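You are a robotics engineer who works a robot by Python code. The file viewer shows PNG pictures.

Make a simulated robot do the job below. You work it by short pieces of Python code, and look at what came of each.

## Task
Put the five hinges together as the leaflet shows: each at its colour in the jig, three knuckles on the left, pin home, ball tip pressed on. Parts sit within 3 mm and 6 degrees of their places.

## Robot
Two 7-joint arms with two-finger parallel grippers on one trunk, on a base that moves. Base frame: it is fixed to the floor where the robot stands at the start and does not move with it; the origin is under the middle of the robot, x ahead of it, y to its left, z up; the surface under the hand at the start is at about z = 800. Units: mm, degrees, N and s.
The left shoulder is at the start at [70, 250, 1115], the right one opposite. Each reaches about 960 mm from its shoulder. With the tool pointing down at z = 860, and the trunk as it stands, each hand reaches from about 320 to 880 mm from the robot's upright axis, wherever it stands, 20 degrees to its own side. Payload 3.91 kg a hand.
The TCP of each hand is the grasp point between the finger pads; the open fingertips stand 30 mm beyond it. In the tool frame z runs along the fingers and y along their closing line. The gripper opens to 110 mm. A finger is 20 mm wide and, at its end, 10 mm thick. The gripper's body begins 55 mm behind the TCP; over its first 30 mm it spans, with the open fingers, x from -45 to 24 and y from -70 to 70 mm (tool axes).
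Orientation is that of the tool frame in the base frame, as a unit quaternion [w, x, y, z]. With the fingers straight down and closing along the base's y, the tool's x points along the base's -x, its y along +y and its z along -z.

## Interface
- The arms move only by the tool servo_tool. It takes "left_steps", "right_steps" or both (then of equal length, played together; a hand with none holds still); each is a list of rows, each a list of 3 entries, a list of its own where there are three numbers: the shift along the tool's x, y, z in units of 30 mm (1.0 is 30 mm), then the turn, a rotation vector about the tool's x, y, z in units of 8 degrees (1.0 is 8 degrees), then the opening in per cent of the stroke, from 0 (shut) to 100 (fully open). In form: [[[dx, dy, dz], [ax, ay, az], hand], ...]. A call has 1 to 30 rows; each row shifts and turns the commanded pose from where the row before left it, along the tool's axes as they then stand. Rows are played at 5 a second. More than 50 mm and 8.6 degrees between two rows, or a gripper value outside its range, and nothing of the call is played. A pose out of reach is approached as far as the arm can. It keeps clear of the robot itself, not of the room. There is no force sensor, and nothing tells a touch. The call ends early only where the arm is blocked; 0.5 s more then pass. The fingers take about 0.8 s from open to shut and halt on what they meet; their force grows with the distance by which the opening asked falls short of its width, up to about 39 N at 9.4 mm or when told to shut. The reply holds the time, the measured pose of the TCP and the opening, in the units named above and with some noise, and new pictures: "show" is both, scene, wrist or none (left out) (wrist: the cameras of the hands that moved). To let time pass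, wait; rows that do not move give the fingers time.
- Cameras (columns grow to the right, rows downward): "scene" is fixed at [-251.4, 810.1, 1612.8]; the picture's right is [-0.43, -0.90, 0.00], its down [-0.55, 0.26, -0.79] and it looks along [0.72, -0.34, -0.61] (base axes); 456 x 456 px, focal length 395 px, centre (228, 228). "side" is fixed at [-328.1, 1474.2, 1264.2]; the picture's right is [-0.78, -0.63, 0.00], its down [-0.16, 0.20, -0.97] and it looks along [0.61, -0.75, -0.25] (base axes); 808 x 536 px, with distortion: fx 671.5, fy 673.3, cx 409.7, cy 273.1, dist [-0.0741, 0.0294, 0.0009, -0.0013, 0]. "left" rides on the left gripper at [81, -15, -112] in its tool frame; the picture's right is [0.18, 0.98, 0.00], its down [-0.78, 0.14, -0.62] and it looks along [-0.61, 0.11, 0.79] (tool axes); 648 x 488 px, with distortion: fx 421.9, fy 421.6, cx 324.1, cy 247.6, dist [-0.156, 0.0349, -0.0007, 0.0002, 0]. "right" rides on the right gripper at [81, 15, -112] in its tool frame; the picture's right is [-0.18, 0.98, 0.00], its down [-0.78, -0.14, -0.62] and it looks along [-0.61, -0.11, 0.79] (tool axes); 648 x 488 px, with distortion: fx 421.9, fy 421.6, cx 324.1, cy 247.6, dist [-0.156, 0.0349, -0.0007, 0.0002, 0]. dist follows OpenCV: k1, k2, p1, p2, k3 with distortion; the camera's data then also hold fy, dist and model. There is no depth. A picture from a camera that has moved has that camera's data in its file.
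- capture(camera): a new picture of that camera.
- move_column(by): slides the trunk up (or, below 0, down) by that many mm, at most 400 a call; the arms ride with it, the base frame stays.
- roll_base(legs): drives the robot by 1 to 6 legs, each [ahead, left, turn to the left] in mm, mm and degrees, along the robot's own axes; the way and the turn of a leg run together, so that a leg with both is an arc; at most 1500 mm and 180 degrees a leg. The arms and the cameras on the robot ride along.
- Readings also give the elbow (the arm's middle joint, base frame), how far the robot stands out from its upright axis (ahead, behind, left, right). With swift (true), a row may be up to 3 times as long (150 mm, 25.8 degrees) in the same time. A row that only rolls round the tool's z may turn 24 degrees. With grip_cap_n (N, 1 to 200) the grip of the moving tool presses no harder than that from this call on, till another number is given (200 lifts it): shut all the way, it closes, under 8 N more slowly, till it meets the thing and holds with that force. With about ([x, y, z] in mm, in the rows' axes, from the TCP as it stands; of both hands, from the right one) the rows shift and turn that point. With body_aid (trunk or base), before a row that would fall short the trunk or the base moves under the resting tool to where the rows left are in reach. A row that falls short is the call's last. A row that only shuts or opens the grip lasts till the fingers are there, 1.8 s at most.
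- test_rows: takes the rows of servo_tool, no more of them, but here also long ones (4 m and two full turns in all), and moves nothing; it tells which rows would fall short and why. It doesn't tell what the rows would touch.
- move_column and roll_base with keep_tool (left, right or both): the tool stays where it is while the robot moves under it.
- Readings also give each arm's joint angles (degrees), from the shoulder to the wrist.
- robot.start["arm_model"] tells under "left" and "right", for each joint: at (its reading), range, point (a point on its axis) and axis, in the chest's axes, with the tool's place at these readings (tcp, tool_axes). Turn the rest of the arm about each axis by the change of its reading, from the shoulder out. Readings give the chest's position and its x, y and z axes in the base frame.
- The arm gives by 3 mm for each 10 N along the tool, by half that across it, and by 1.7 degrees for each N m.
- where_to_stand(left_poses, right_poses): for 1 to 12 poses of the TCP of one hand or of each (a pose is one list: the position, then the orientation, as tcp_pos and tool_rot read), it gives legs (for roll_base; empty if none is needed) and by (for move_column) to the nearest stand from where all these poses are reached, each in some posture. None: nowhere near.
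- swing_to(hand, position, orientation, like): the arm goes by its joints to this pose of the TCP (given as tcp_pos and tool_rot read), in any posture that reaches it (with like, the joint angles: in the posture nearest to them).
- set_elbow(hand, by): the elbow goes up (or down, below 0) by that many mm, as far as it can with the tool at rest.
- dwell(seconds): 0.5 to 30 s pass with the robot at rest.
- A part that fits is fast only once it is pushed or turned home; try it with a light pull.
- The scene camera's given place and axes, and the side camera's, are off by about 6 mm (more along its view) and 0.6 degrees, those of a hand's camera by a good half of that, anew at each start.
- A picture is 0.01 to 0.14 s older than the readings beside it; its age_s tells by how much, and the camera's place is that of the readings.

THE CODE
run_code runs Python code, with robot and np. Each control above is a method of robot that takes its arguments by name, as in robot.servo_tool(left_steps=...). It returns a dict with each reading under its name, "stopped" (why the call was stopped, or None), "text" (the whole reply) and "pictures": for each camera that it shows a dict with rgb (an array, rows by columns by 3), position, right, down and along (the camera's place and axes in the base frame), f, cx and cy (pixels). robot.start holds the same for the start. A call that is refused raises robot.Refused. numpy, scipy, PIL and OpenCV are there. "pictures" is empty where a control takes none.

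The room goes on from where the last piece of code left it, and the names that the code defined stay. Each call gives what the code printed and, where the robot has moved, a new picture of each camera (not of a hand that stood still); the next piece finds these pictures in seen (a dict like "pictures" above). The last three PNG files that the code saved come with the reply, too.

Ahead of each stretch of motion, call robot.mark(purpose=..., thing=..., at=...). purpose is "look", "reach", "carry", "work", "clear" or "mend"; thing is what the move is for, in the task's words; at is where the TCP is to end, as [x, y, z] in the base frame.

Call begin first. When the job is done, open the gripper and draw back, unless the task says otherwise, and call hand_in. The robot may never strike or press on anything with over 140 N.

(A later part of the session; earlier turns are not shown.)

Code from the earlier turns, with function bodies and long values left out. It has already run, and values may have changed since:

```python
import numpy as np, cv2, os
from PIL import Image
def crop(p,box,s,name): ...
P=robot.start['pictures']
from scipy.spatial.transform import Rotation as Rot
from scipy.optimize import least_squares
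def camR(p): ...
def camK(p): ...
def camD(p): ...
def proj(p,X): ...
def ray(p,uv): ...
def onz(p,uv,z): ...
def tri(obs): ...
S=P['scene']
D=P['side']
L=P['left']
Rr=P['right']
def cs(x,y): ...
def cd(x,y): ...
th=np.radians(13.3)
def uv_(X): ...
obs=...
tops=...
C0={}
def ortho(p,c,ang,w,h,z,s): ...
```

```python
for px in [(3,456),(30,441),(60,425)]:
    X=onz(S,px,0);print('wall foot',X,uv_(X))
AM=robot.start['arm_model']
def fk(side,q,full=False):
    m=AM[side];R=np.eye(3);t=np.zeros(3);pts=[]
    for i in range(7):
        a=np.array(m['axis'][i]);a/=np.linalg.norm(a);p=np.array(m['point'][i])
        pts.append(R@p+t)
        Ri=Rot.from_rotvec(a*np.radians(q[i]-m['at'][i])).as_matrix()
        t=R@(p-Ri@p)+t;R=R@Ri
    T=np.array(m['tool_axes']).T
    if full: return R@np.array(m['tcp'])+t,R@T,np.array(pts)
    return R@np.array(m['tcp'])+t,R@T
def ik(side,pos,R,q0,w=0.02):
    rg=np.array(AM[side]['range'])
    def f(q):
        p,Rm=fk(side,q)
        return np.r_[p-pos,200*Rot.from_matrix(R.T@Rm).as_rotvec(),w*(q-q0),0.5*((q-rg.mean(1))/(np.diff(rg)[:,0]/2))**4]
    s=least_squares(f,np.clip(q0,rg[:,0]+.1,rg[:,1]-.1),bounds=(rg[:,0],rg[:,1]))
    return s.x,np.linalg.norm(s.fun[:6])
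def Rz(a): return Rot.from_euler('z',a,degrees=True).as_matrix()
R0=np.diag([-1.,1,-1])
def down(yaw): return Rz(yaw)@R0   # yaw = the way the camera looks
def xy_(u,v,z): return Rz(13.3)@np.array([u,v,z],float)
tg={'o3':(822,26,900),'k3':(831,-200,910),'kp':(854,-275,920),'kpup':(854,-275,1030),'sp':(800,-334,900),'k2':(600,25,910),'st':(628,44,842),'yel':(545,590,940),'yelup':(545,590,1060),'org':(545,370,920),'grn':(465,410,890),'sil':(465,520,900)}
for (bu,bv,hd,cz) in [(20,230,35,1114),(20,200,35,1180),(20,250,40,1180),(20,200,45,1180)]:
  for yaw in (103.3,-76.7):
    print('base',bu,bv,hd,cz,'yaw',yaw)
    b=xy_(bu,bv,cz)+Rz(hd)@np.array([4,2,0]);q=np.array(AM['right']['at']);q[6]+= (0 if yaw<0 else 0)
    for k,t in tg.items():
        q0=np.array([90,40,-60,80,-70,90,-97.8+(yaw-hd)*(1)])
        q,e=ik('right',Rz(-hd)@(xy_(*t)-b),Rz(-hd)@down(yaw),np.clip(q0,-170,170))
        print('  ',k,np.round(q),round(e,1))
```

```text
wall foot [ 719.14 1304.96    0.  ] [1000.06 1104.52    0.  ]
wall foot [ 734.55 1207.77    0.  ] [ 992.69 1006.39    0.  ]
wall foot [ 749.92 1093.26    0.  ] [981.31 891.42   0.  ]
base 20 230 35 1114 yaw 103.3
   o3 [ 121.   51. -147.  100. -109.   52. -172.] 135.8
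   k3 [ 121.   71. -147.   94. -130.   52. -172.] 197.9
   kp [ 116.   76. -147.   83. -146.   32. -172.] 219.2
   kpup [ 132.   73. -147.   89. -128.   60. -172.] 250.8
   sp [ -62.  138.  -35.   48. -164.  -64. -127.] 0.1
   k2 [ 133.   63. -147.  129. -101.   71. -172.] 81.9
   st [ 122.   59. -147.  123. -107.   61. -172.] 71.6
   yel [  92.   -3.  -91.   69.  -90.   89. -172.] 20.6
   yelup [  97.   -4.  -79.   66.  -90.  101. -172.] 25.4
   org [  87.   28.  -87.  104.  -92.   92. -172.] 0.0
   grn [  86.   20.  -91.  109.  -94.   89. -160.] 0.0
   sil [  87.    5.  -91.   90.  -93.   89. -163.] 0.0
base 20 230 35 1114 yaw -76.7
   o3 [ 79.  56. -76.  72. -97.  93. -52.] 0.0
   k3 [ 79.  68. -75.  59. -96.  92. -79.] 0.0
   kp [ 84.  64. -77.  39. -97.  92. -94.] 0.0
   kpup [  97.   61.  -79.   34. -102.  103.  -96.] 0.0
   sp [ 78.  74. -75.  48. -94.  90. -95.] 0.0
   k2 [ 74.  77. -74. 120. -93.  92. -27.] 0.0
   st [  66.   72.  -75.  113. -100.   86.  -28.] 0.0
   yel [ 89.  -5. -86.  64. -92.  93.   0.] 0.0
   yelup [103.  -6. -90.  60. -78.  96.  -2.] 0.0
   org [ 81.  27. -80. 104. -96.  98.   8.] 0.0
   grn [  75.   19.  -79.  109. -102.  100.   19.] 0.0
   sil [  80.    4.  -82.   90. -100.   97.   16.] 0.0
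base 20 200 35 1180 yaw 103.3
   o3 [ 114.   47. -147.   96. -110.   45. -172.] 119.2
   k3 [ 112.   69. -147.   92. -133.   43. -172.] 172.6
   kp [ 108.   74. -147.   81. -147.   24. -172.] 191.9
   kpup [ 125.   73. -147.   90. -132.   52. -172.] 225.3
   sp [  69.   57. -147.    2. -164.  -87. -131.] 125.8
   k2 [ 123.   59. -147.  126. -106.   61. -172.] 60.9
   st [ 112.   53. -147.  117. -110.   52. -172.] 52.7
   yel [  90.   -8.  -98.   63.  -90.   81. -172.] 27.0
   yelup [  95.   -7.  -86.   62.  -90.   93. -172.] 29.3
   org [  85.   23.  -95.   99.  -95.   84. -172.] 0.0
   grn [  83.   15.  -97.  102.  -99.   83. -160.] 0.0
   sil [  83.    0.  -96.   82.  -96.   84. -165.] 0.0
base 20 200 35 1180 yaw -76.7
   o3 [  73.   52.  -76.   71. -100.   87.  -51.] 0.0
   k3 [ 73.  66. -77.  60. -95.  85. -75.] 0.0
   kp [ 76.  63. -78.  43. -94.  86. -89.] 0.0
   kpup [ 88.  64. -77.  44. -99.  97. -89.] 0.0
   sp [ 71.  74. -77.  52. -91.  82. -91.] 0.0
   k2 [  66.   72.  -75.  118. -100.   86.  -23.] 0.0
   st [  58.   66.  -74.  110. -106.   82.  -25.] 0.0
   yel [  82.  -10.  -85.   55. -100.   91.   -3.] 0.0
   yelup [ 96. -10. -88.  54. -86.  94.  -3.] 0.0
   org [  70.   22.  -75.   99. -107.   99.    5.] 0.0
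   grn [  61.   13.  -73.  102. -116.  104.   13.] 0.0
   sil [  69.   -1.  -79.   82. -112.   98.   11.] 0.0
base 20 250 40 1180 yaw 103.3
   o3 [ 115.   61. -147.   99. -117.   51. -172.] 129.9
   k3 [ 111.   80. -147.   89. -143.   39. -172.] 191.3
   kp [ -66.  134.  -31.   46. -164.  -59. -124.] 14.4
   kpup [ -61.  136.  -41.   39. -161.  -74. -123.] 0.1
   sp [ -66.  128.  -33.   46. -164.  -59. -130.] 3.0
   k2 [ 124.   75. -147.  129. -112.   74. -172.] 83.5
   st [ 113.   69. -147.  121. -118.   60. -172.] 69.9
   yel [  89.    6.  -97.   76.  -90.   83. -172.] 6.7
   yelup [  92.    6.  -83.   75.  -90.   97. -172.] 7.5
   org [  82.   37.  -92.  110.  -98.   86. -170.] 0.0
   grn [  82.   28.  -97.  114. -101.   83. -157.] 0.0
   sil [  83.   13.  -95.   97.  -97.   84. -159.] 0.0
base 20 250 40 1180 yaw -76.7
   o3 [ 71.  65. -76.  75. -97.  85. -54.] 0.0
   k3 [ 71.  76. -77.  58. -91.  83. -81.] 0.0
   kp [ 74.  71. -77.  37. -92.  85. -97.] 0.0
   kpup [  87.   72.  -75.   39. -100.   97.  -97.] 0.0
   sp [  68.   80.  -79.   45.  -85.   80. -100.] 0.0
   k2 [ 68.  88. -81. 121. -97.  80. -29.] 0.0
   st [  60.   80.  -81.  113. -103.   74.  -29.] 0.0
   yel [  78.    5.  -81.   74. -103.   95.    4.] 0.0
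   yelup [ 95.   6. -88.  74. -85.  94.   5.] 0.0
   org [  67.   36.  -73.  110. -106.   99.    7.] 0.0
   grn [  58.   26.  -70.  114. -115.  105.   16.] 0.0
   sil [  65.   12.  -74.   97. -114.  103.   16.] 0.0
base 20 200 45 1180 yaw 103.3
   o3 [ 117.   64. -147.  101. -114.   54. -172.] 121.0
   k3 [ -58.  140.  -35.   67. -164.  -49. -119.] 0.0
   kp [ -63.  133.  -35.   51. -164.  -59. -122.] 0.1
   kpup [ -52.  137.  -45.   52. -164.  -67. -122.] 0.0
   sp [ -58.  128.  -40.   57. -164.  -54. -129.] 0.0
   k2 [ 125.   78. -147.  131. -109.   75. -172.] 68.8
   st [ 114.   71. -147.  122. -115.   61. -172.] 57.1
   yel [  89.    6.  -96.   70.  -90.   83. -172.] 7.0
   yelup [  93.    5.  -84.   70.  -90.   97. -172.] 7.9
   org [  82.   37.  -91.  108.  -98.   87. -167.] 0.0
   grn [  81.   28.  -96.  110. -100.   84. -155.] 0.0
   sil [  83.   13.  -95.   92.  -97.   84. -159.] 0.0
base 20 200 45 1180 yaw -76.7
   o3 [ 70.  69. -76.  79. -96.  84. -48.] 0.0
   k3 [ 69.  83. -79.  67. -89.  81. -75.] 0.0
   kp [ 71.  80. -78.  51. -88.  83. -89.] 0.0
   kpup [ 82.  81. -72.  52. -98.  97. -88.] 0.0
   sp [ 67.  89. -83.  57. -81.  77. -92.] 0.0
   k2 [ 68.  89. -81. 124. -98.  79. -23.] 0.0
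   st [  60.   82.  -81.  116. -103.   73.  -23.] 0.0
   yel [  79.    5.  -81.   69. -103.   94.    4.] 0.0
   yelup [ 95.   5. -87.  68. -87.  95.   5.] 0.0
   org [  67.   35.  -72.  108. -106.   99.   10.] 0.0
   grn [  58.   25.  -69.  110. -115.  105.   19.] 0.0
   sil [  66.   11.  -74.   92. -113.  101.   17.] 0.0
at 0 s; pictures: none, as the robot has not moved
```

```python
CAM={}
def q2R(q): return Rot.from_quat([q[1],q[2],q[3],q[0]]).as_matrix()
def R2q(R): q=Rot.from_matrix(R).as_quat(); return [q[3],q[0],q[1],q[2]]
for s in ('left','right'):
    Rt=q2R(robot.start[s+'_tool_rot']);p=np.array(robot.start[s+'_tcp_pos'])
    print(s,Rt.T@(P[s]['position']-p)); print(Rt.T@camR(P[s]))
    CAM[s]=(Rt.T@(P[s]['position']-p),Rt.T@camR(P[s]))
def fakecam(s,pos,R):
    p=dict(P[s]);p['position']=pos+R@CAM[s][0];M=R@CAM[s][1];p['right'],p['down'],p['along']=M.T;return p
hing={'y':(545,585,100),'k':(545,475,88),'o':(545,365,76),'s':(467,518,66),'g':(467,412,56)}
def sim(p,img):
    img=img.copy()
    for k,(u,v,h) in hing.items():
        q=np.array([xy_(u,v-28,822),xy_(u,v+28,822),xy_(u,v+28,822+h),xy_(u,v,822+h),xy_(u,v,822+h+25),xy_(u,v,822+h),xy_(u,v-28,822+h)])
        cv2.polylines(img,[proj(p,q).round().astype(np.int32)],True,(255,0,0),2)
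    return img
bu,bv,hd,cz=15,205,38,1114
b=xy_(bu,bv,cz)+Rz(hd)@np.array([4,2,0])
ims=[]
for (c,az,pit,top) in [((230,560,960),-25,-12,1),((210,520,950),-15,-12,1),((220,620,950),-38,-14,1),((190,560,960),-3,42,0)]:
    # tool z azimuth az (table), pitch below horizontal pit; top: camera above the hand
    z=Rz(13.3+az)@np.array([np.cos(np.radians(pit)),0,-np.sin(np.radians(pit))])
    x=np.array([0,0,1.])-z*z[2];x/=np.linalg.norm(x);x*=1 if top else -1
    R=np.stack([x,np.cross(z,x),z],1);pos=xy_(*c)-R@CAM['left'][0]
    best=[]
    for q0 in ([100,70,-71,109,104,-115,43],[40,70,-71,109,104,-60,0],[0,60,-30,110,0,0,0],[0,60,-30,110,90,-60,-90],[0,60,-30,110,90,-60,120]):
        q,e=ik('left',Rz(-hd)@(pos-b),Rz(-hd)@R,np.array(q0,float));print(c,'tcp',uv_(pos).round(),np.round(q),round(e,1),'elbow',uv_(Rz(hd)@fk('left',q,True)[2][3]+b).round())
    ims.append(sim(fakecam('left',pos,R),L['rgb']))
Image.fromarray(np.vstack([np.hstack(ims[:2]),np.hstack(ims[2:])])).save('a.png')
```

```text
left [  80.09  -15.98 -111.61]
[[ 0.18 -0.77 -0.61]
 [ 0.98  0.14  0.11]
 [-0.   -0.62  0.79]]
right [  81.53   14.57 -113.17]
[[-0.18 -0.78 -0.61]
 [ 0.98 -0.14 -0.11]
 [-0.   -0.62  0.79]]
(230, 560, 960) tcp [337. 492. 905.] [ 31.  65. -79. 135.  87.  33. 136.] 0.0 elbow [-83. 827. 959.]
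(230, 560, 960) tcp [337. 492. 905.] [-12.  44. -25. 135. 156.  -5.  57.] 0.0 elbow [-179.  690.  823.]
(230, 560, 960) tcp [337. 492. 905.] [-15.  38. -19. 135. -63.  10. -86.] 0.0 elbow [-187.  654.  802.]
(230, 560, 960) tcp [337. 492. 905.] [ -10.   47.  -28.  135.   14.    5. -160.] 0.0 elbow [-175.  707.  834.]
(230, 560, 960) tcp [337. 492. 905.] [-19.  26. -11. 135.  98. -23. 109.] 0.0 elbow [-188.  575.  766.]
(210, 520, 950) tcp [327. 472. 895.] [-20.  34. -25. 137. 129.   2.  72.] 0.0 elbow [-203.  621.  792.]
(210, 520, 950) tcp [327. 472. 895.] [-26.  18. -14. 137.  83. -17. 111.] 0.1 elbow [-211.  509.  762.]
(210, 520, 950) tcp [327. 472. 895.] [ -6.  49. -43. 137. -83. -21. -71.] 0.0 elbow [-162.  723.  842.]
(210, 520, 950) tcp [327. 472. 895.] [ -20.   33.  -24.  138.    4.   -1. -164.] 0.0 elbow [-205.  610.  789.]
(210, 520, 950) tcp [327. 472. 895.] [-16.  39. -30. 137. 101.   8. 101.] 0.0 elbow [-194.  655.  806.]
(220, 620, 950) tcp [311. 529. 899.] [-16.  47. -14. 129. 152. -28.  71.] 0.0 elbow [-200.  703.  846.]
(220, 620, 950) tcp [311. 529. 899.] [-14.  52. -19. 129. 164. -26.  60.] 0.0 elbow [-194.  730.  869.]
(220, 620, 950) tcp [311. 529. 899.] [-18.  39.  -8. 129. -44.  34. -95.] 0.0 elbow [-203.  658.  813.]
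(220, 620, 950) tcp [311. 529. 899.] [  -4.   63.  -34.  129.   16.   26. -150.] 0.0 elbow [-169.  784.  925.]
(220, 620, 950) tcp [311. 529. 899.] [-19.  24.   1. 129. 118. -47. 100.] 0.0 elbow [-187.  570.  764.]
(190, 560, 960) tcp [327. 569. 945.] [  94.   70. -104.  144.   47.  -52.   59.] 27.0 elbow [ -43.  862. 1123.]
(190, 560, 960) tcp [327. 569. 945.] [ 71.  71. -78. 144.  49. -58.  52.] 27.0 elbow [ -50.  859. 1070.]
(190, 560, 960) tcp [327. 569. 945.] [ 35.  61. -37. 144.  50. -72.  39.] 27.1 elbow [-51. 829. 956.]
(190, 560, 960) tcp [327. 569. 945.] [  16.   25.   -6.  144.   42. -103.   11.] 27.1 elbow [ 13. 662. 770.]
(190, 560, 960) tcp [327. 569. 945.] [ 44.  66. -48. 144.  50. -67.  44.] 27.1 elbow [-53. 844. 996.]
at 0 s; pictures: a.png
```

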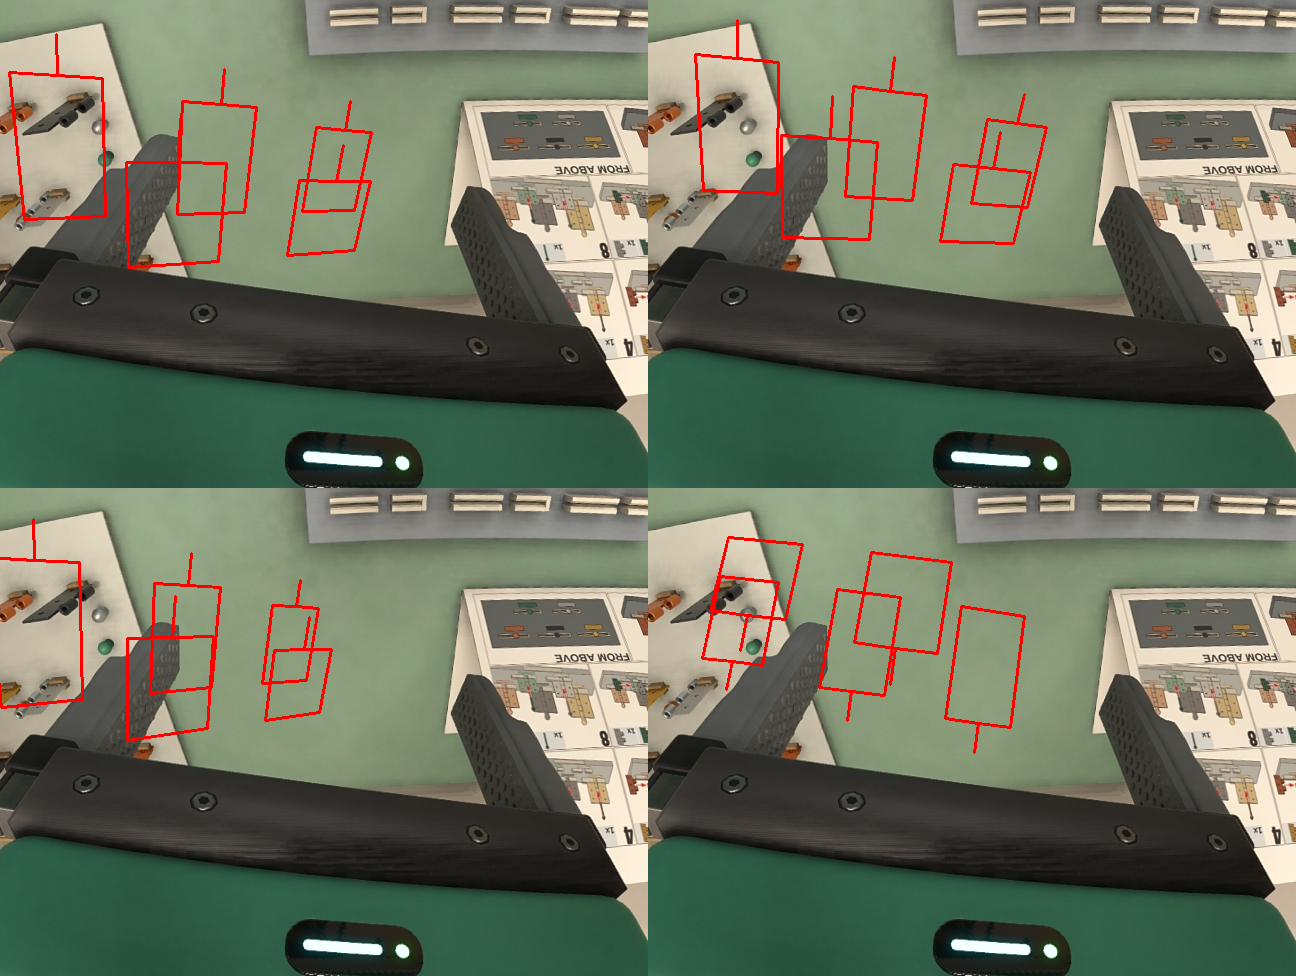

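```python
mask=np.full((488,648),255,np.uint8)
poly=np.array([(0,283),(15,255),(45,247),(75,212),(106,170),(128,168),(140,147),(160,134),(179,136),(180,178),(133,267),(488,313),(451,225),(467,185),(485,189),(510,226),(527,235),(565,295),(580,325),(600,328),(628,402),(648,450),(648,488),(0,488)],np.int32)
cv2.fillPoly(mask,[poly],0);mask[0]=0;mask[:,0]=0;mask[:,-1]=0
sd=cv2.distanceTransform(mask,cv2.DIST_L2,5)-cv2.distanceTransform(255-mask,cv2.DIST_L2,5)
pts=[]
for k,(u,v,h) in hing.items():
    for dv in np.linspace(-40,28,6):
        for z in np.linspace(828,822+h,5): pts.append(xy_(u,v+dv,z))
    pts.append(xy_(u,v,822+h+35))
pts=np.array(pts)
def obspose(x):
    c=x[:3];az,pit,roll=x[3:]
    z=Rz(13.3+az)@np.array([np.cos(np.radians(pit)),0,-np.sin(np.radians(pit))])
    xx=np.array([0,0,1.])-z*z[2];xx/=np.linalg.norm(xx)
    R=np.stack([xx,np.cross(z,xx),z],1)@Rz(roll);return xy_(*c)-R@CAM['left'][0],R
def score(x):
    pos,R=obspose(x);q=proj(fakecam('left',pos,R),pts)
    qi=np.clip(q.round().astype(int),0,[647,487]);d=sd[qi[:,1],qi[:,0]]-np.abs(q-qi).sum(1)*(np.abs(q-qi).sum(1)>1.1)
    return -d.min()
from scipy.optimize import differential_evolution
ims=[]
for bnds in ([(230,245),(520,600),(950,990),(-25,5),(-20,10),(-20,20)],[(240,255),(520,560),(975,1000),(-25,5),(-20,10),(-20,20)]):
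    r=differential_evolution(score,bnds,seed=0,maxiter=60);print(r.x,r.fun)
    pos,R=obspose(r.x);ims.append(sim(fakecam('left',pos,R),L['rgb']))
    for q0 in ([31,65,-79,135,87,33,136],[31,65,-79,135,-90,-33,-44]):
        q,e=ik('left',Rz(-hd)@(pos-b),Rz(-hd)@R,np.array(q0,float));print('tcp',uv_(pos).round(),np.round(q),round(e,1),'elbow',uv_(Rz(hd)@fk('left',q,True)[2][3]+b).round())
Image.fromarray(np.hstack(ims)).save('a.png')
for px in [(323,456),(330,402),(350,383),(385,372),(420,377),(450,390)]:
    print([uv_(onz(S,px,z)).round() for z in (200,300,350)])
for px in [(569,530),(580,497),(620,481),(670,476),(715,482)]:
    print([uv_(onz(D,px,z)).round() for z in (200,300,350)])
```

```text
[232.65 599.61 951.19 -14.73  -7.83  19.71] -11.393798828125
tcp [353. 580. 886.] [ 32.  71. -76. 130.  93.  36. 118.] 0.0 elbow [-106.  835.  993.]
tcp [353. 580. 886.] [ 32.  71. -77. 130. -87. -36. -62.] 0.0 elbow [-106.  835.  993.]
[240.14 558.14 980.57  -5.95  -2.22  19.6 ] -7.1937994956970215
tcp [355. 558. 904.] [ 39.  68. -83. 138. 121.  45.  90.] 0.0 elbow [-81. 838. 988.]
tcp [355. 558. 904.] [ 39.  68. -83. 138. -59. -45. -90.] 0.0 elbow [-81. 838. 988.]
[array([200., 233., 200.]), array([182., 276., 300.]), array([173., 298., 350.])]
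[array([309.,  67., 200.]), array([283., 122., 300.]), array([270., 149., 350.])]
[array([311., -55., 200.]), array([285.,   9., 300.]), array([272.,  41., 350.])]
[array([ 254., -202.,  200.]), array([ 232., -128.,  300.]), array([221., -91., 350.])]
[array([ 155., -291.,  200.]), array([ 140., -211.,  300.]), array([ 133., -170.,  350.])]
[array([  54., -330.,  200.]), array([  46., -247.,  300.]), array([  42., -205.,  350.])]
[array([290.,  -4., 200.]), array([265., 138., 300.]), array([252., 209., 350.])]
[array([ 296., -166.,  200.]), array([270.,  -8., 300.]), array([257.,  70., 350.])]
[array([ 207., -296.,  200.]), array([ 189., -126.,  300.]), array([181., -41., 350.])]
[array([  76., -384.,  200.]), array([  70., -206.,  300.]), array([  68., -117.,  350.])]
[array([ -48., -404.,  200.]), array([ -42., -224.,  300.]), array([ -39., -134.,  350.])]
at 0 s; pictures: a.png
```

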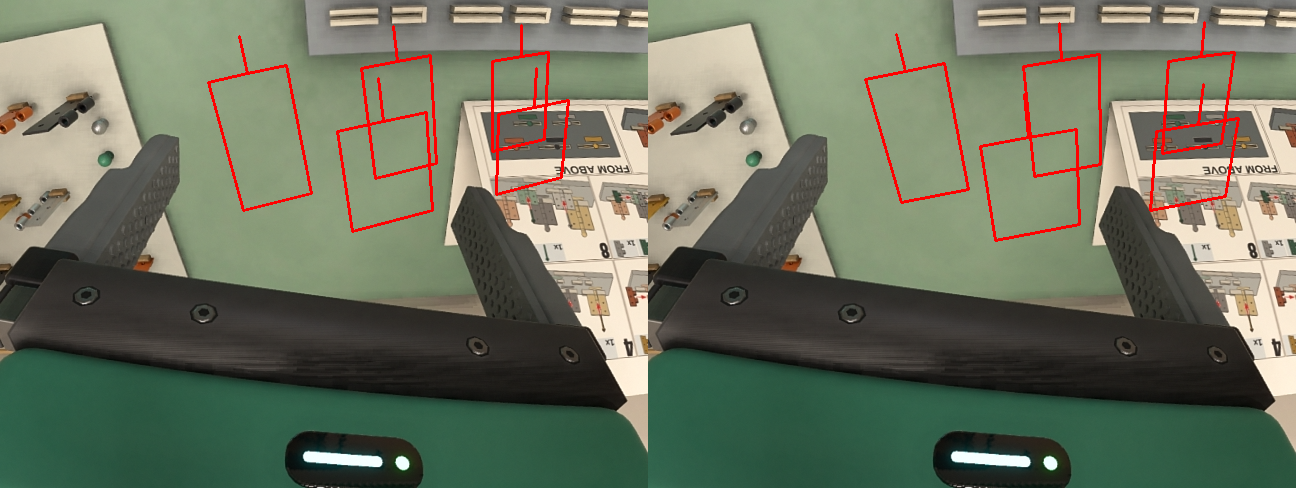

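```python
SH={}
def snap(cam,n=4,name=None):
    rs=[robot.capture(camera=cam) for _ in range(n)]
    ps=[r['pictures'][cam] for r in rs]
    p=dict(ps[-1]);p['rgb']=np.mean([q['rgb'] for q in ps],0).round().astype(np.uint8)
    p['position']=np.mean([q['position'] for q in ps],0)
    for a in ('right','down','along'): p[a]=np.mean([q[a] for q in ps],0)
    p['cam']=cam;p['campos_sd']=np.std([q['position'] for q in ps],0)
    if cam in('left','right') and cam+'_tcp_pos' in rs[0]:
        p['tcp']=np.mean([r[cam+'_tcp_pos'] for r in rs],0);p['tcp_sd']=np.std([r[cam+'_tcp_pos'] for r in rs],0)
        p['R']=Rot.from_matrix([q2R(r[cam+'_tool_rot']) for r in rs]).mean().as_matrix()
        p['w']=np.mean([r[cam+'_gripper_width'] for r in rs])
    if name: SH[name]=p
    return p
r=robot.capture(camera='right');print(r.keys());print(r['text'])
for c in ('left','right','side','scene'):
    p=snap(c,5,c+'0');print(c,p['position'],p['campos_sd'],p.get('tcp'),p.get('tcp_sd'))
    if 'R' in p: print(p['R'].T@(p['position']-p['tcp']),Rot.from_matrix(p['R'].T@camR(p)).as_rotvec(degrees=True))
```

```text
dict_keys(['stopped', 'text', 'taken', 'pictures'])
taken
left [ 397.5  392.2 1231.5] [0. 0. 0.] None None
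right [ 408.   -93.7 1250.8] [0. 0. 0.] None None
side [-328.1 1474.2 1264.2] [0. 0. 0.] None None
scene [-251.4  810.1 1612.8] [0. 0. 0.] None None
at 0 s; pictures: none, as the robot has not moved
```

```python
print(np.std(robot.capture(camera='right')['pictures']['right']['rgb'].astype(float)-SH['right0']['rgb']))
LOG=[]
robot.mark(purpose='reach',thing='orange three-knuckle leaf (a stand from which mat and jig are in reach)',at=[415,418,1137])
r=robot.roll_base(legs=[[-37,202,0],[0,0,38]]);LOG.append(r);print(r['text'])
```

```text
2.816394796898878
clock: 3.5
left_tcp_pos: [92.3, 817.3, 1120.6]
left_tool_rot: [-0.001, -0.325, 0.946, -0.001]
left_gripper_width: 110.0
left_joint angles: [100.7, 70.1, -71.6, 109.7, 104.1, -115.2, 43.3]
left_elbow: [-244.1, 824.5, 1150.7]
right_tcp_pos: [417.1, 417.0, 1137.8]
right_tool_rot: [0.0, -0.324, 0.946, -0.001]
right_gripper_width: 110.2
right_joint angles: [97.2, 30.4, -64.7, 107.6, -74.2, 115.2, -97.9]
right_elbow: [562.5, 115.6, 1165.6]
trunk travel left (down, up): [-550.0, 390.0]
robot x, y, heading: [-38.7, 203.9, 37.9]
stands out: [538.0, 290.0, 698.0, 515.0]
chest position: [-33.9, 205.3, 1114.5]
chest axes: [[0.7888, 0.6146, -0.0038], [-0.6146, 0.7888, -0.0006], [0.0026, 0.0028, 1.0]]
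at 4 s; pictures: scene, right, left, side
```

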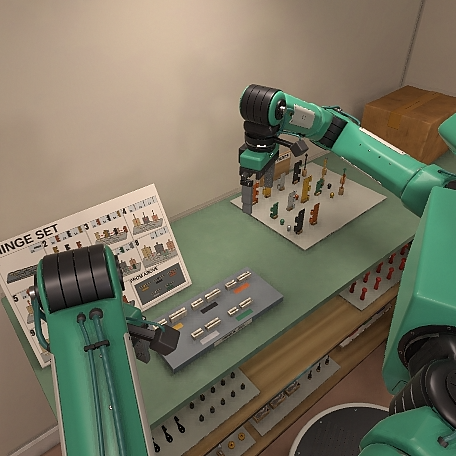

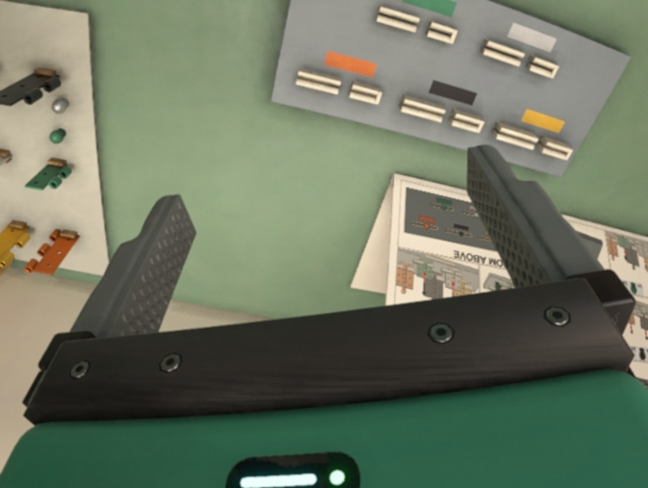

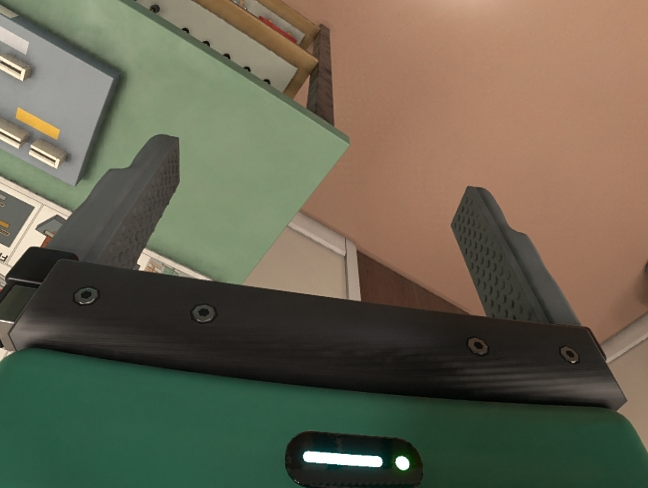

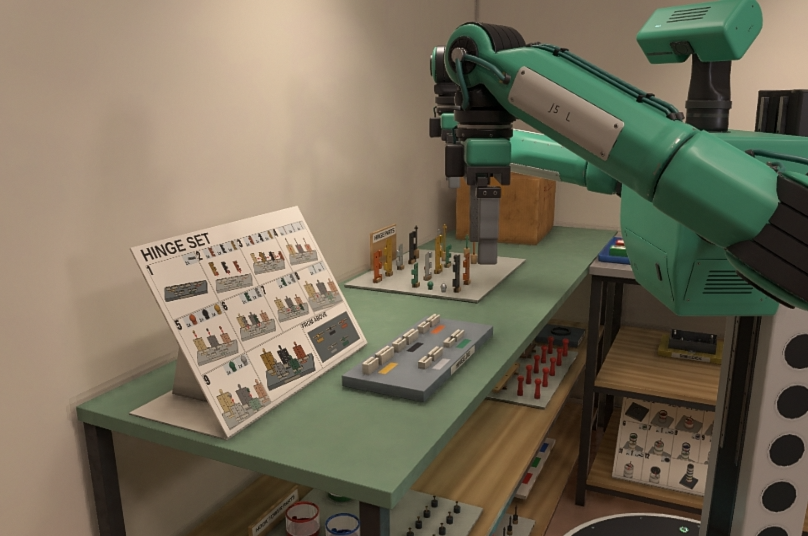

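```python
for c in ('left','right','side','scene'):
    p=snap(c,5,c+'1');print(c,p['position'],p['campos_sd'],seen[c]['position'])
    if c in('left','right'):
        Rt=q2R(r[c+'_tool_rot']);print(Rt.T@(p['position']-r[c+'_tcp_pos']),Rot.from_matrix(Rt.T@camR(p)).as_rotvec(degrees=True),Rot.from_matrix(CAM[c][1]).as_rotvec(degrees=True))
def zoom(p,box,s,name=None,marks=(),grid=10):
    x0,y0,x1,y1=[int(round(a)) for a in box]
    M=np.array([[s,0,(-x0+.5)*s-.5],[0,s,(-y0+.5)*s-.5]])
    im=cv2.warpAffine(p['rgb'],M,(int((x1-x0)*s),int((y1-y0)*s)),flags=cv2.INTER_CUBIC)
    f=lambda q:(np.asarray(q,float)-[x0,y0]+.5)*s-.5
    if grid:
        for x in range(-(-x0//grid)*grid,x1,grid):
            X=int(round(f((x,0))[0]));cv2.line(im,(X,0),(X,8),(255,255,0),1);cv2.putText(im,str(x),(X+2,20),0,.4,(255,255,0),1)
        for y in range(-(-y0//grid)*grid,y1,grid):
            Y=int(round(f((0,y))[1]));cv2.line(im,(0,Y),(8,Y),(255,255,0),1);cv2.putText(im,str(y),(10,Y+4),0,.4,(255,255,0),1)
    for m in marks:
        col=(255,0,255)
        if isinstance(m,tuple) and len(m)==2 and isinstance(m[1],tuple) and len(m[1])==3: m,col=m
        m=np.asarray(m,float)
        q=f(proj(p,m) if m.shape[-1]==3 else m)
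        if q.ndim==1: cv2.circle(im,tuple((q*16).round().astype(int)),32,col,-1,cv2.LINE_AA,4)
        else: cv2.polylines(im,[(q*16).round().astype(np.int32)],False,col,1,cv2.LINE_AA,4)
    if name: Image.fromarray(im).save(name)
    return im
zoom(SH['right1'],(265,0,640,185),4,'a.png',grid=20)
zoom(SH['left0'],(295,0,648,70),4,'b.png',grid=20)
zoom(SH['left1'],(0,0,130,200),6,'c.png',grid=20);
```

```text
left [  36.5  755.9 1233.2] [0. 0. 0.] [  36.5  755.9 1233.2]
[  82.04  -14.28 -112.37] [-31.55 -26.44  76.48] [-31.81 -26.4   76.54]
right [ 344.6  377.9 1250.2] [0. 0. 0.] [ 344.6  377.9 1250.2]
[  81.32   13.35 -112.37] [-27.58 -33.05  96.16] [-27.71 -33.01  96.15]
side [-328.1 1474.2 1264.2] [0. 0. 0.] [-328.1 1474.2 1264.2]
scene [-251.4  810.1 1612.8] [0. 0. 0.] [-251.4  810.1 1612.8]
at 4 s; pictures: a.png, b.png, c.png
```

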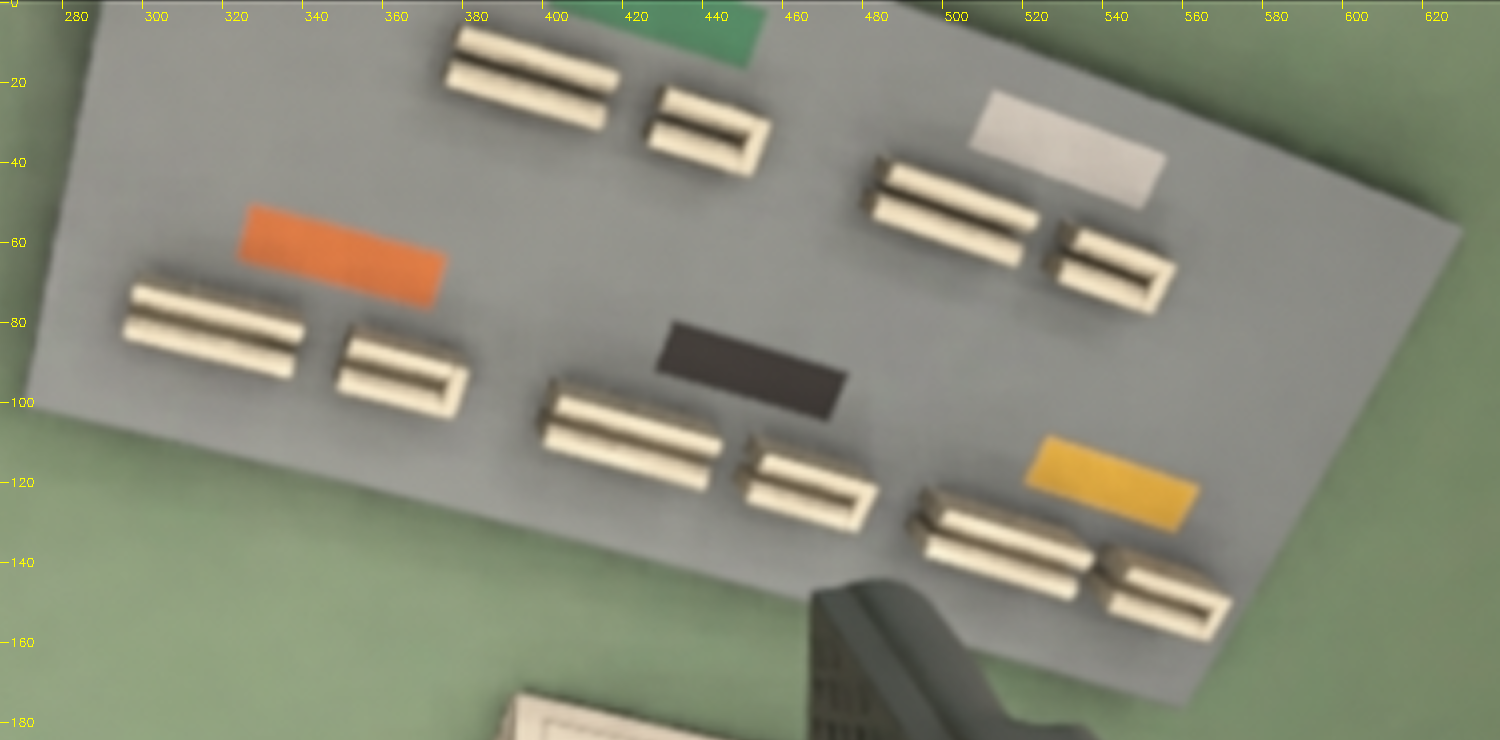

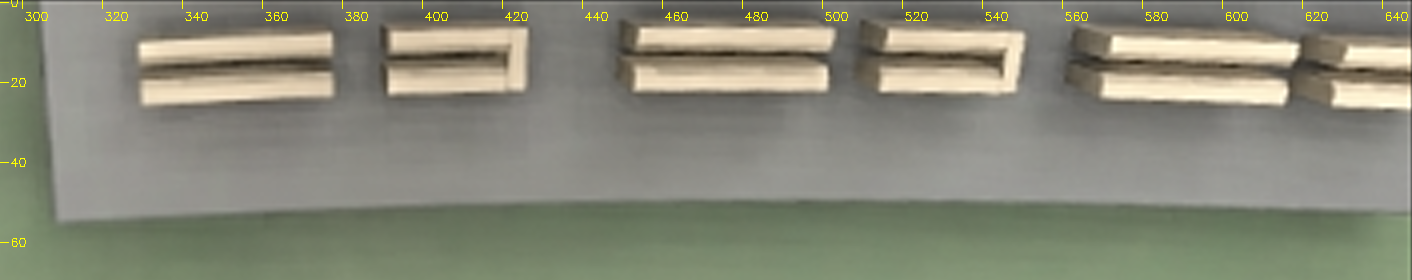

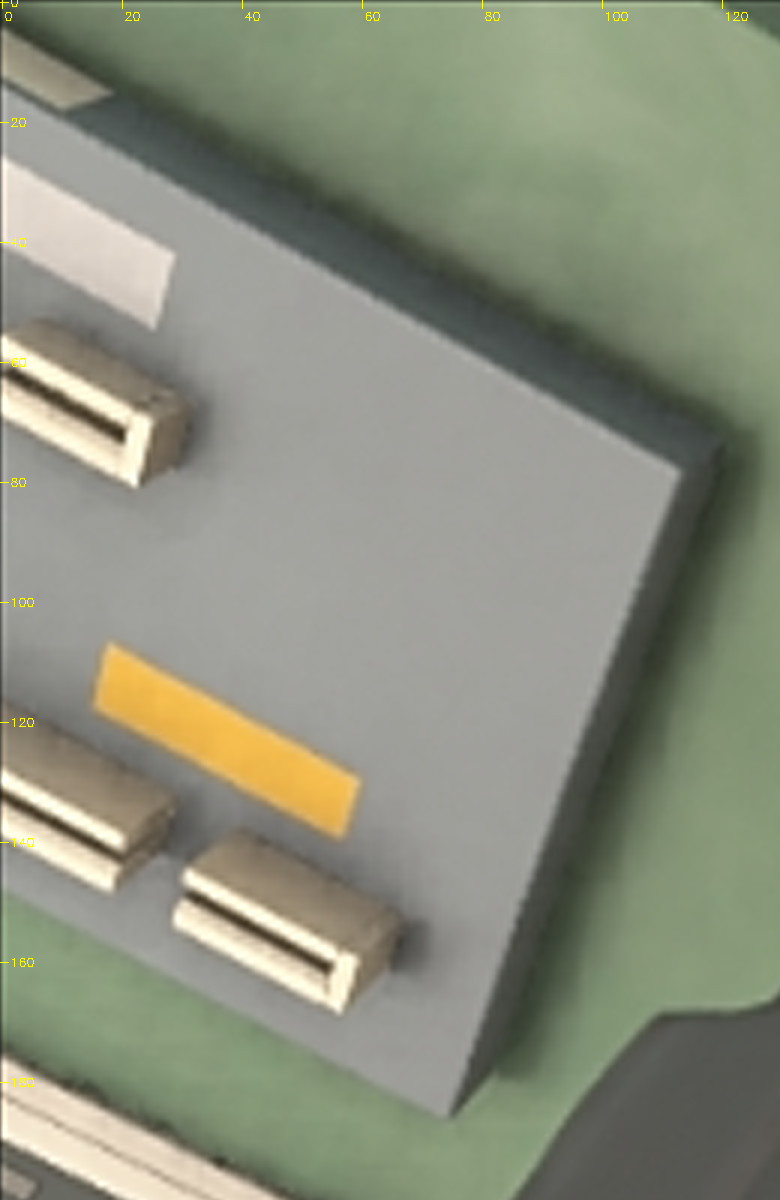

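```python
for i in range(3):
    r=robot.dwell(seconds=0.5)
    for c in ('left','right'):
        p=robot.capture(camera=c)['pictures'][c]
        print(c,r[c+'_tcp_pos'],r[c+'_tool_rot'],p['position'],p['along'].tolist(),p['right'].tolist())
```

```text
left [92.0, 817.7, 1120.5] [-0.001, -0.325, 0.946, -0.001] [  36.2  756.3 1233. ] [0.4103, 0.4565, -0.7895] [-0.7461, 0.6658, -0.0028]
right [415.0, 416.1, 1137.4] [0.0, -0.324, 0.946, -0.001] [ 343.2  379.6 1250.2] [0.5449, 0.2831, -0.7893] [-0.4646, 0.8855, -0.0031]
left [92.1, 817.7, 1120.5] [-0.001, -0.325, 0.946, -0.001] [  36.3  756.3 1233. ] [0.4105, 0.4564, -0.7894] [-0.7459, 0.666, -0.0029]
right [415.0, 416.0, 1137.4] [0.0, -0.324, 0.946, -0.001] [ 343.2  379.6 1250.2] [0.545, 0.2829, -0.7892] [-0.4643, 0.8857, -0.0032]
left [92.0, 817.7, 1120.5] [-0.001, -0.325, 0.946, -0.001] [  36.2  756.3 1233. ] [0.4105, 0.4564, -0.7894] [-0.746, 0.6659, -0.0029]
right [415.0, 416.1, 1137.4] [0.0, -0.324, 0.946, -0.001] [ 343.2  379.6 1250.2] [0.545, 0.2828, -0.7893] [-0.4644, 0.8857, -0.0033]
at 5 s; pictures: scene, side
```

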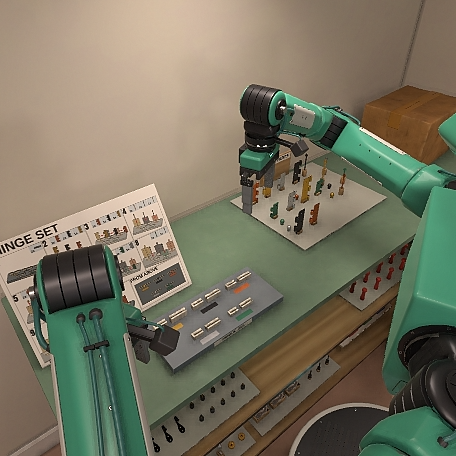

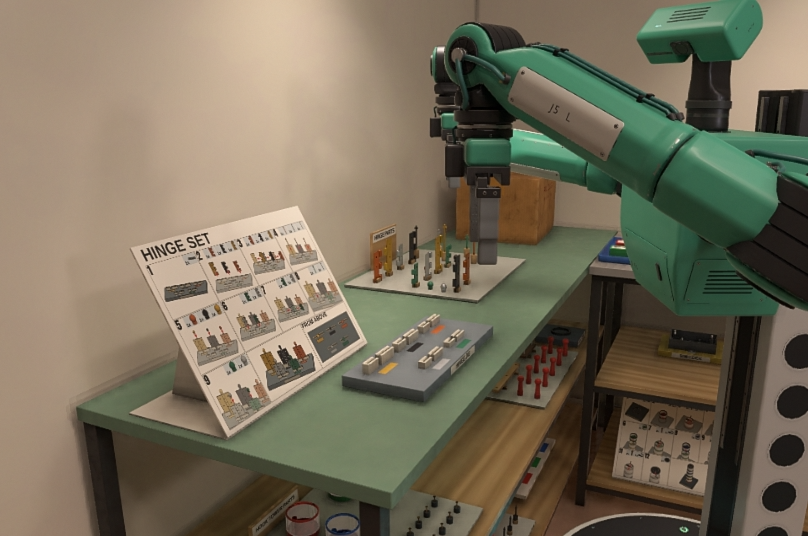

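```python
def shift(a,b,box):
    x0,y0,x1,y1=box
    A=cv2.cvtColor(a['rgb'],cv2.COLOR_RGB2GRAY)[y0:y1,x0:x1].astype(np.float32);B=cv2.cvtColor(b['rgb'],cv2.COLOR_RGB2GRAY)[y0:y1,x0:x1].astype(np.float32)
    M=np.eye(2,3,dtype=np.float32);cc,M=cv2.findTransformECC(A,B,M,cv2.MOTION_TRANSLATION,(3,100,1e-6),None,3);return M[:,2]
for c,box in (('left',(0,30,120,190)),('right',(285,10,570,140))):
    p=snap(c,5,c+'1b');Rt=q2R(r[c+'_tool_rot']);print(c,Rt.T@(p['position']-r[c+'_tcp_pos']),Rot.from_matrix(Rt.T@camR(p)).as_rotvec(degrees=True))
    ctr=np.array([box[0]+box[2],box[1]+box[3]])/2
    print(' seen shift',shift(SH[c+'1'],p,box),'by the poses',proj(p,onz(SH[c+'1'],ctr,825))-ctr)
print(r['text'])
print(os.listdir('pics')[:20])
```

```text
left [  82.04  -14.28 -112.27] [-31.53 -26.47  76.49]
 seen shift [-0.24  0.17] by the poses [-0.23  0.08]
right [  79.17   14.97 -112.78] [-27.54 -33.03  96.03]
 seen shift [-0.33  0.24] by the poses [-2.02  0.78]
clock: 5.0
left_tcp_pos: [92.0, 817.7, 1120.5]
left_tool_rot: [-0.001, -0.325, 0.946, -0.001]
left_gripper_width: 110.0
left_joint angles: [100.7, 70.2, -71.6, 109.7, 104.1, -115.2, 43.2]
left_elbow: [-244.1, 824.5, 1150.7]
right_tcp_pos: [415.0, 416.1, 1137.4]
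right_tool_rot: [0.0, -0.324, 0.946, -0.001]
right_gripper_width: 110.2
right_joint angles: [97.2, 30.3, -64.7, 107.6, -74.2, 115.2, -97.8]
right_elbow: [562.5, 115.6, 1165.6]
trunk travel left (down, up): [-550.0, 390.0]
robot x, y, heading: [-38.7, 203.9, 37.9]
stands out: [537.0, 290.0, 699.0, 514.0]
chest position: [-34.3, 205.6, 1114.5]
chest axes: [[0.7894, 0.6139, -0.0035], [-0.6139, 0.7894, -0.001], [0.0022, 0.003, 1.0]]
['001_scene.png', '007_left.json', '020_scene.png', '025_side.png', '001_right.png', '055_side.json', '025_left.png', '040_side.png', '037_side.png', '036_side.json', '014_side.png', '060_left.json', '022_scene.json', '012_right.png', '058_left.png', '019_scene.json', '011_right.json', '034_right.png', '032_right.png', '062_right.png']
at 5 s; pictures: none, as the robot has not moved
```

```python
R1=dict(SH['right1b']);R1['position']=(SH['right1']['position']+SH['right1b']['position'])/2
L0=SH['left0'];L1=SH['left1b']
f4=lambda x,y:(265+(x+.5)/4-.5,(y+.5)/4-.5)
g4=lambda x,y:(295+(x+.5)/4-.5,(y+.5)/4-.5)
h6=lambda x,y:((x+.5)/6-.5,(y+.5)/6-.5)
for nm,o in {'BR':[(R1,f4(23,405)),(L0,g4(57,221))],'BL':[(R1,f4(1188,708)),(L1,h6(450,1119))],'FL':[(R1,f4(1464,230)),(L1,h6(683,468))],
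  'ylab FL':[(R1,f4(1200,486)),(L1,h6(361,780))],'ylab BR':[(R1,f4(1024,482)),(L1,h6(92,704))],'yslot BL':[(R1,f4(1212,642)),(L1,h6(341,1013))],'sslot BL':[(R1,f4(1155,315)),(L1,h6(138,488))],
  'oslot BL':[(R1,f4(455,419)),(L0,g4(527,91))],'kslot BL':[(R1,f4(860,533)),(L0,g4(1016,93))]}.items():
    X,res=tri(o);print(nm,X,uv_(X),res)
for nm,px,z in [('o',(320,357),836),('k',(732,465),838),('y',(1097,578),840),('g',(633,110),832),('s',(1045,250),834)]:
    print(nm,uv_(onz(R1,f4(*px),z)))
im=ortho(R1,xy_(495,455,0),13.3,380,190,836,4);Image.fromarray(im).save('a.png')
```

```text
BR [483.96 393.84 854.93] [561.58 271.94 854.93] [array([0.7, 0.2]), array([-0.8,  0.1])]
BL [411.45 732.19 820.57] [568.85 617.9  820.57] [array([-0.2, -1.6]), array([-0.1,  1.6])]
FL [267.68 697.17 819.2 ] [420.88 616.89 819.2 ] [array([-0.1, -2.4]), array([-0.1,  2.5])]
ylab FL [359.16 683.75 820.48] [506.82 582.79 820.48] [array([-0.2, -1.6]), array([-0.1,  1.6])]
ylab BR [384.2 637.9 821.1] [520.64 532.4  821.1 ] [array([-0.2, -1.9]), array([-0.1,  1.9])]
yslot BL [389.56 706.81 839.87] [541.72 598.24 839.87] [array([-0.2, -1.8]), array([-0.1,  1.8])]
sslot BL [331.12 630.38 833.37] [467.26 537.3  833.37] [array([-0.2, -2.2]), array([-0. ,  2.2])]
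oslot BL [438.01 484.45 860.4 ] [537.71 370.69 860.4 ] [array([0.2, 0.1]), array([-0.2, -0. ])]
kslot BL [413.69 588.22 859.  ] [537.91 477.27 859.  ] [array([-0.3, -0.2]), array([0.4, 0.1])]
o [538.52 338.69 836.  ]
k [536.62 447.3  838.  ]
y [536.38 556.42 840.  ]
g [463.78 393.19 832.  ]
s [463.64 502.52 834.  ]
at 5 s; pictures: a.png
```

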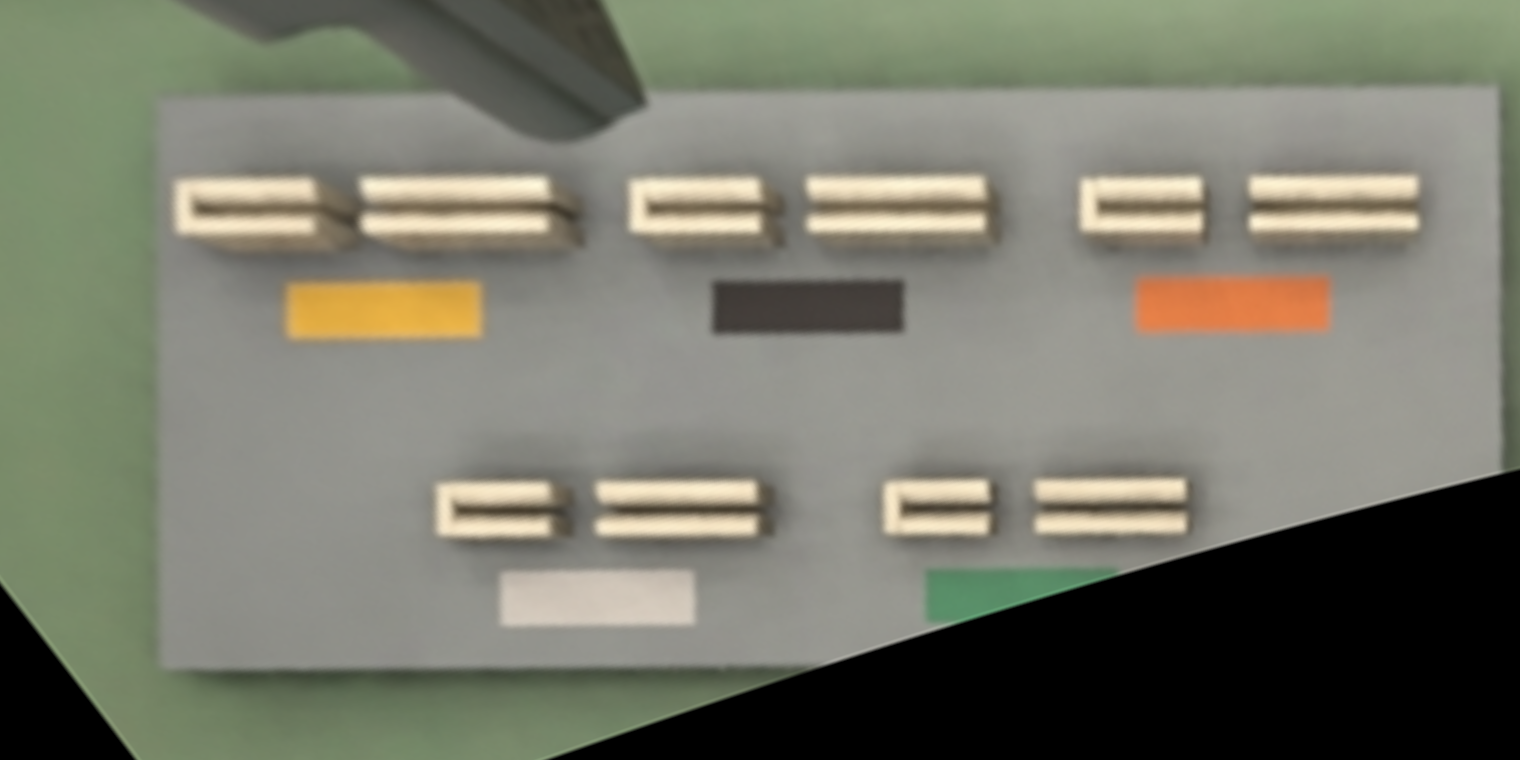

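```python
hing={'y':(537,558,100),'k':(537,448,88),'o':(537,339,76),'s':(464,503,66),'g':(464,393,56)}
pts=[]
for k,(u,v,h) in hing.items():
    for dv in np.linspace(-45,32,6):
        for z in np.linspace(824,820+h,5): pts.append(xy_(u,v+dv,z))
    pts.append(xy_(u,v,822+h+35))
pts=np.array(pts)
ims=[];OB=[]
hd=37.9;b=np.array(r['chest position'])
for bnds in ([(215,228),(500,540),(940,975),(-25,5),(-20,10),(-20,20)],[(215,228),(540,575),(940,975),(-25,5),(-20,10),(-20,20)]):
    rr=differential_evolution(score,bnds,seed=0,maxiter=60);print(rr.x,rr.fun)
    pos,R=obspose(rr.x);ims.append(sim(fakecam('left',pos,R),L['rgb']));OB.append((pos,R))
    for q0 in ([31,65,-79,135,87,33,136],[31,65,-79,135,-90,-33,-44]):
        q,e=ik('left',Rz(-hd)@(pos-b),Rz(-hd)@R,np.array(q0,float));print('tcp',uv_(pos).round(),np.round(q),round(e,1),'elbow',uv_(Rz(hd)@fk('left',q,True)[2][3]+b).round())
    print(robot.where_to_stand(left_poses=[list(map(float,pos))+list(map(float,R2q(R)))])['text'])
Image.fromarray(np.hstack(ims)).save('a.png')
```

```text
[217.37 537.48 941.06  -4.79  -9.49  19.64] -7.0
tcp [341. 539. 880.] [ 28.  63. -79. 134. 105.  50.  96.] 0.0 elbow [-87. 819. 944.]
tcp [341. 539. 880.] [ 28.  63. -79. 134. -75. -50. -84.] 0.0 elbow [-87. 819. 944.]
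legs: []
by: 0.0
[215.35 574.12 954.79 -18.5   -6.44  18.31] -10.984498977661133
tcp [332. 546. 887.] [ 31.  71. -78. 134.  93.  34. 117.] 0.0 elbow [-111.  834.  990.]
tcp [332. 546. 887.] [ 31.  71. -78. 134. -87. -34. -63.] 0.0 elbow [-110.  834.  991.]
legs: []
by: 0.0
at 5 s; pictures: scene, side, a.png
```

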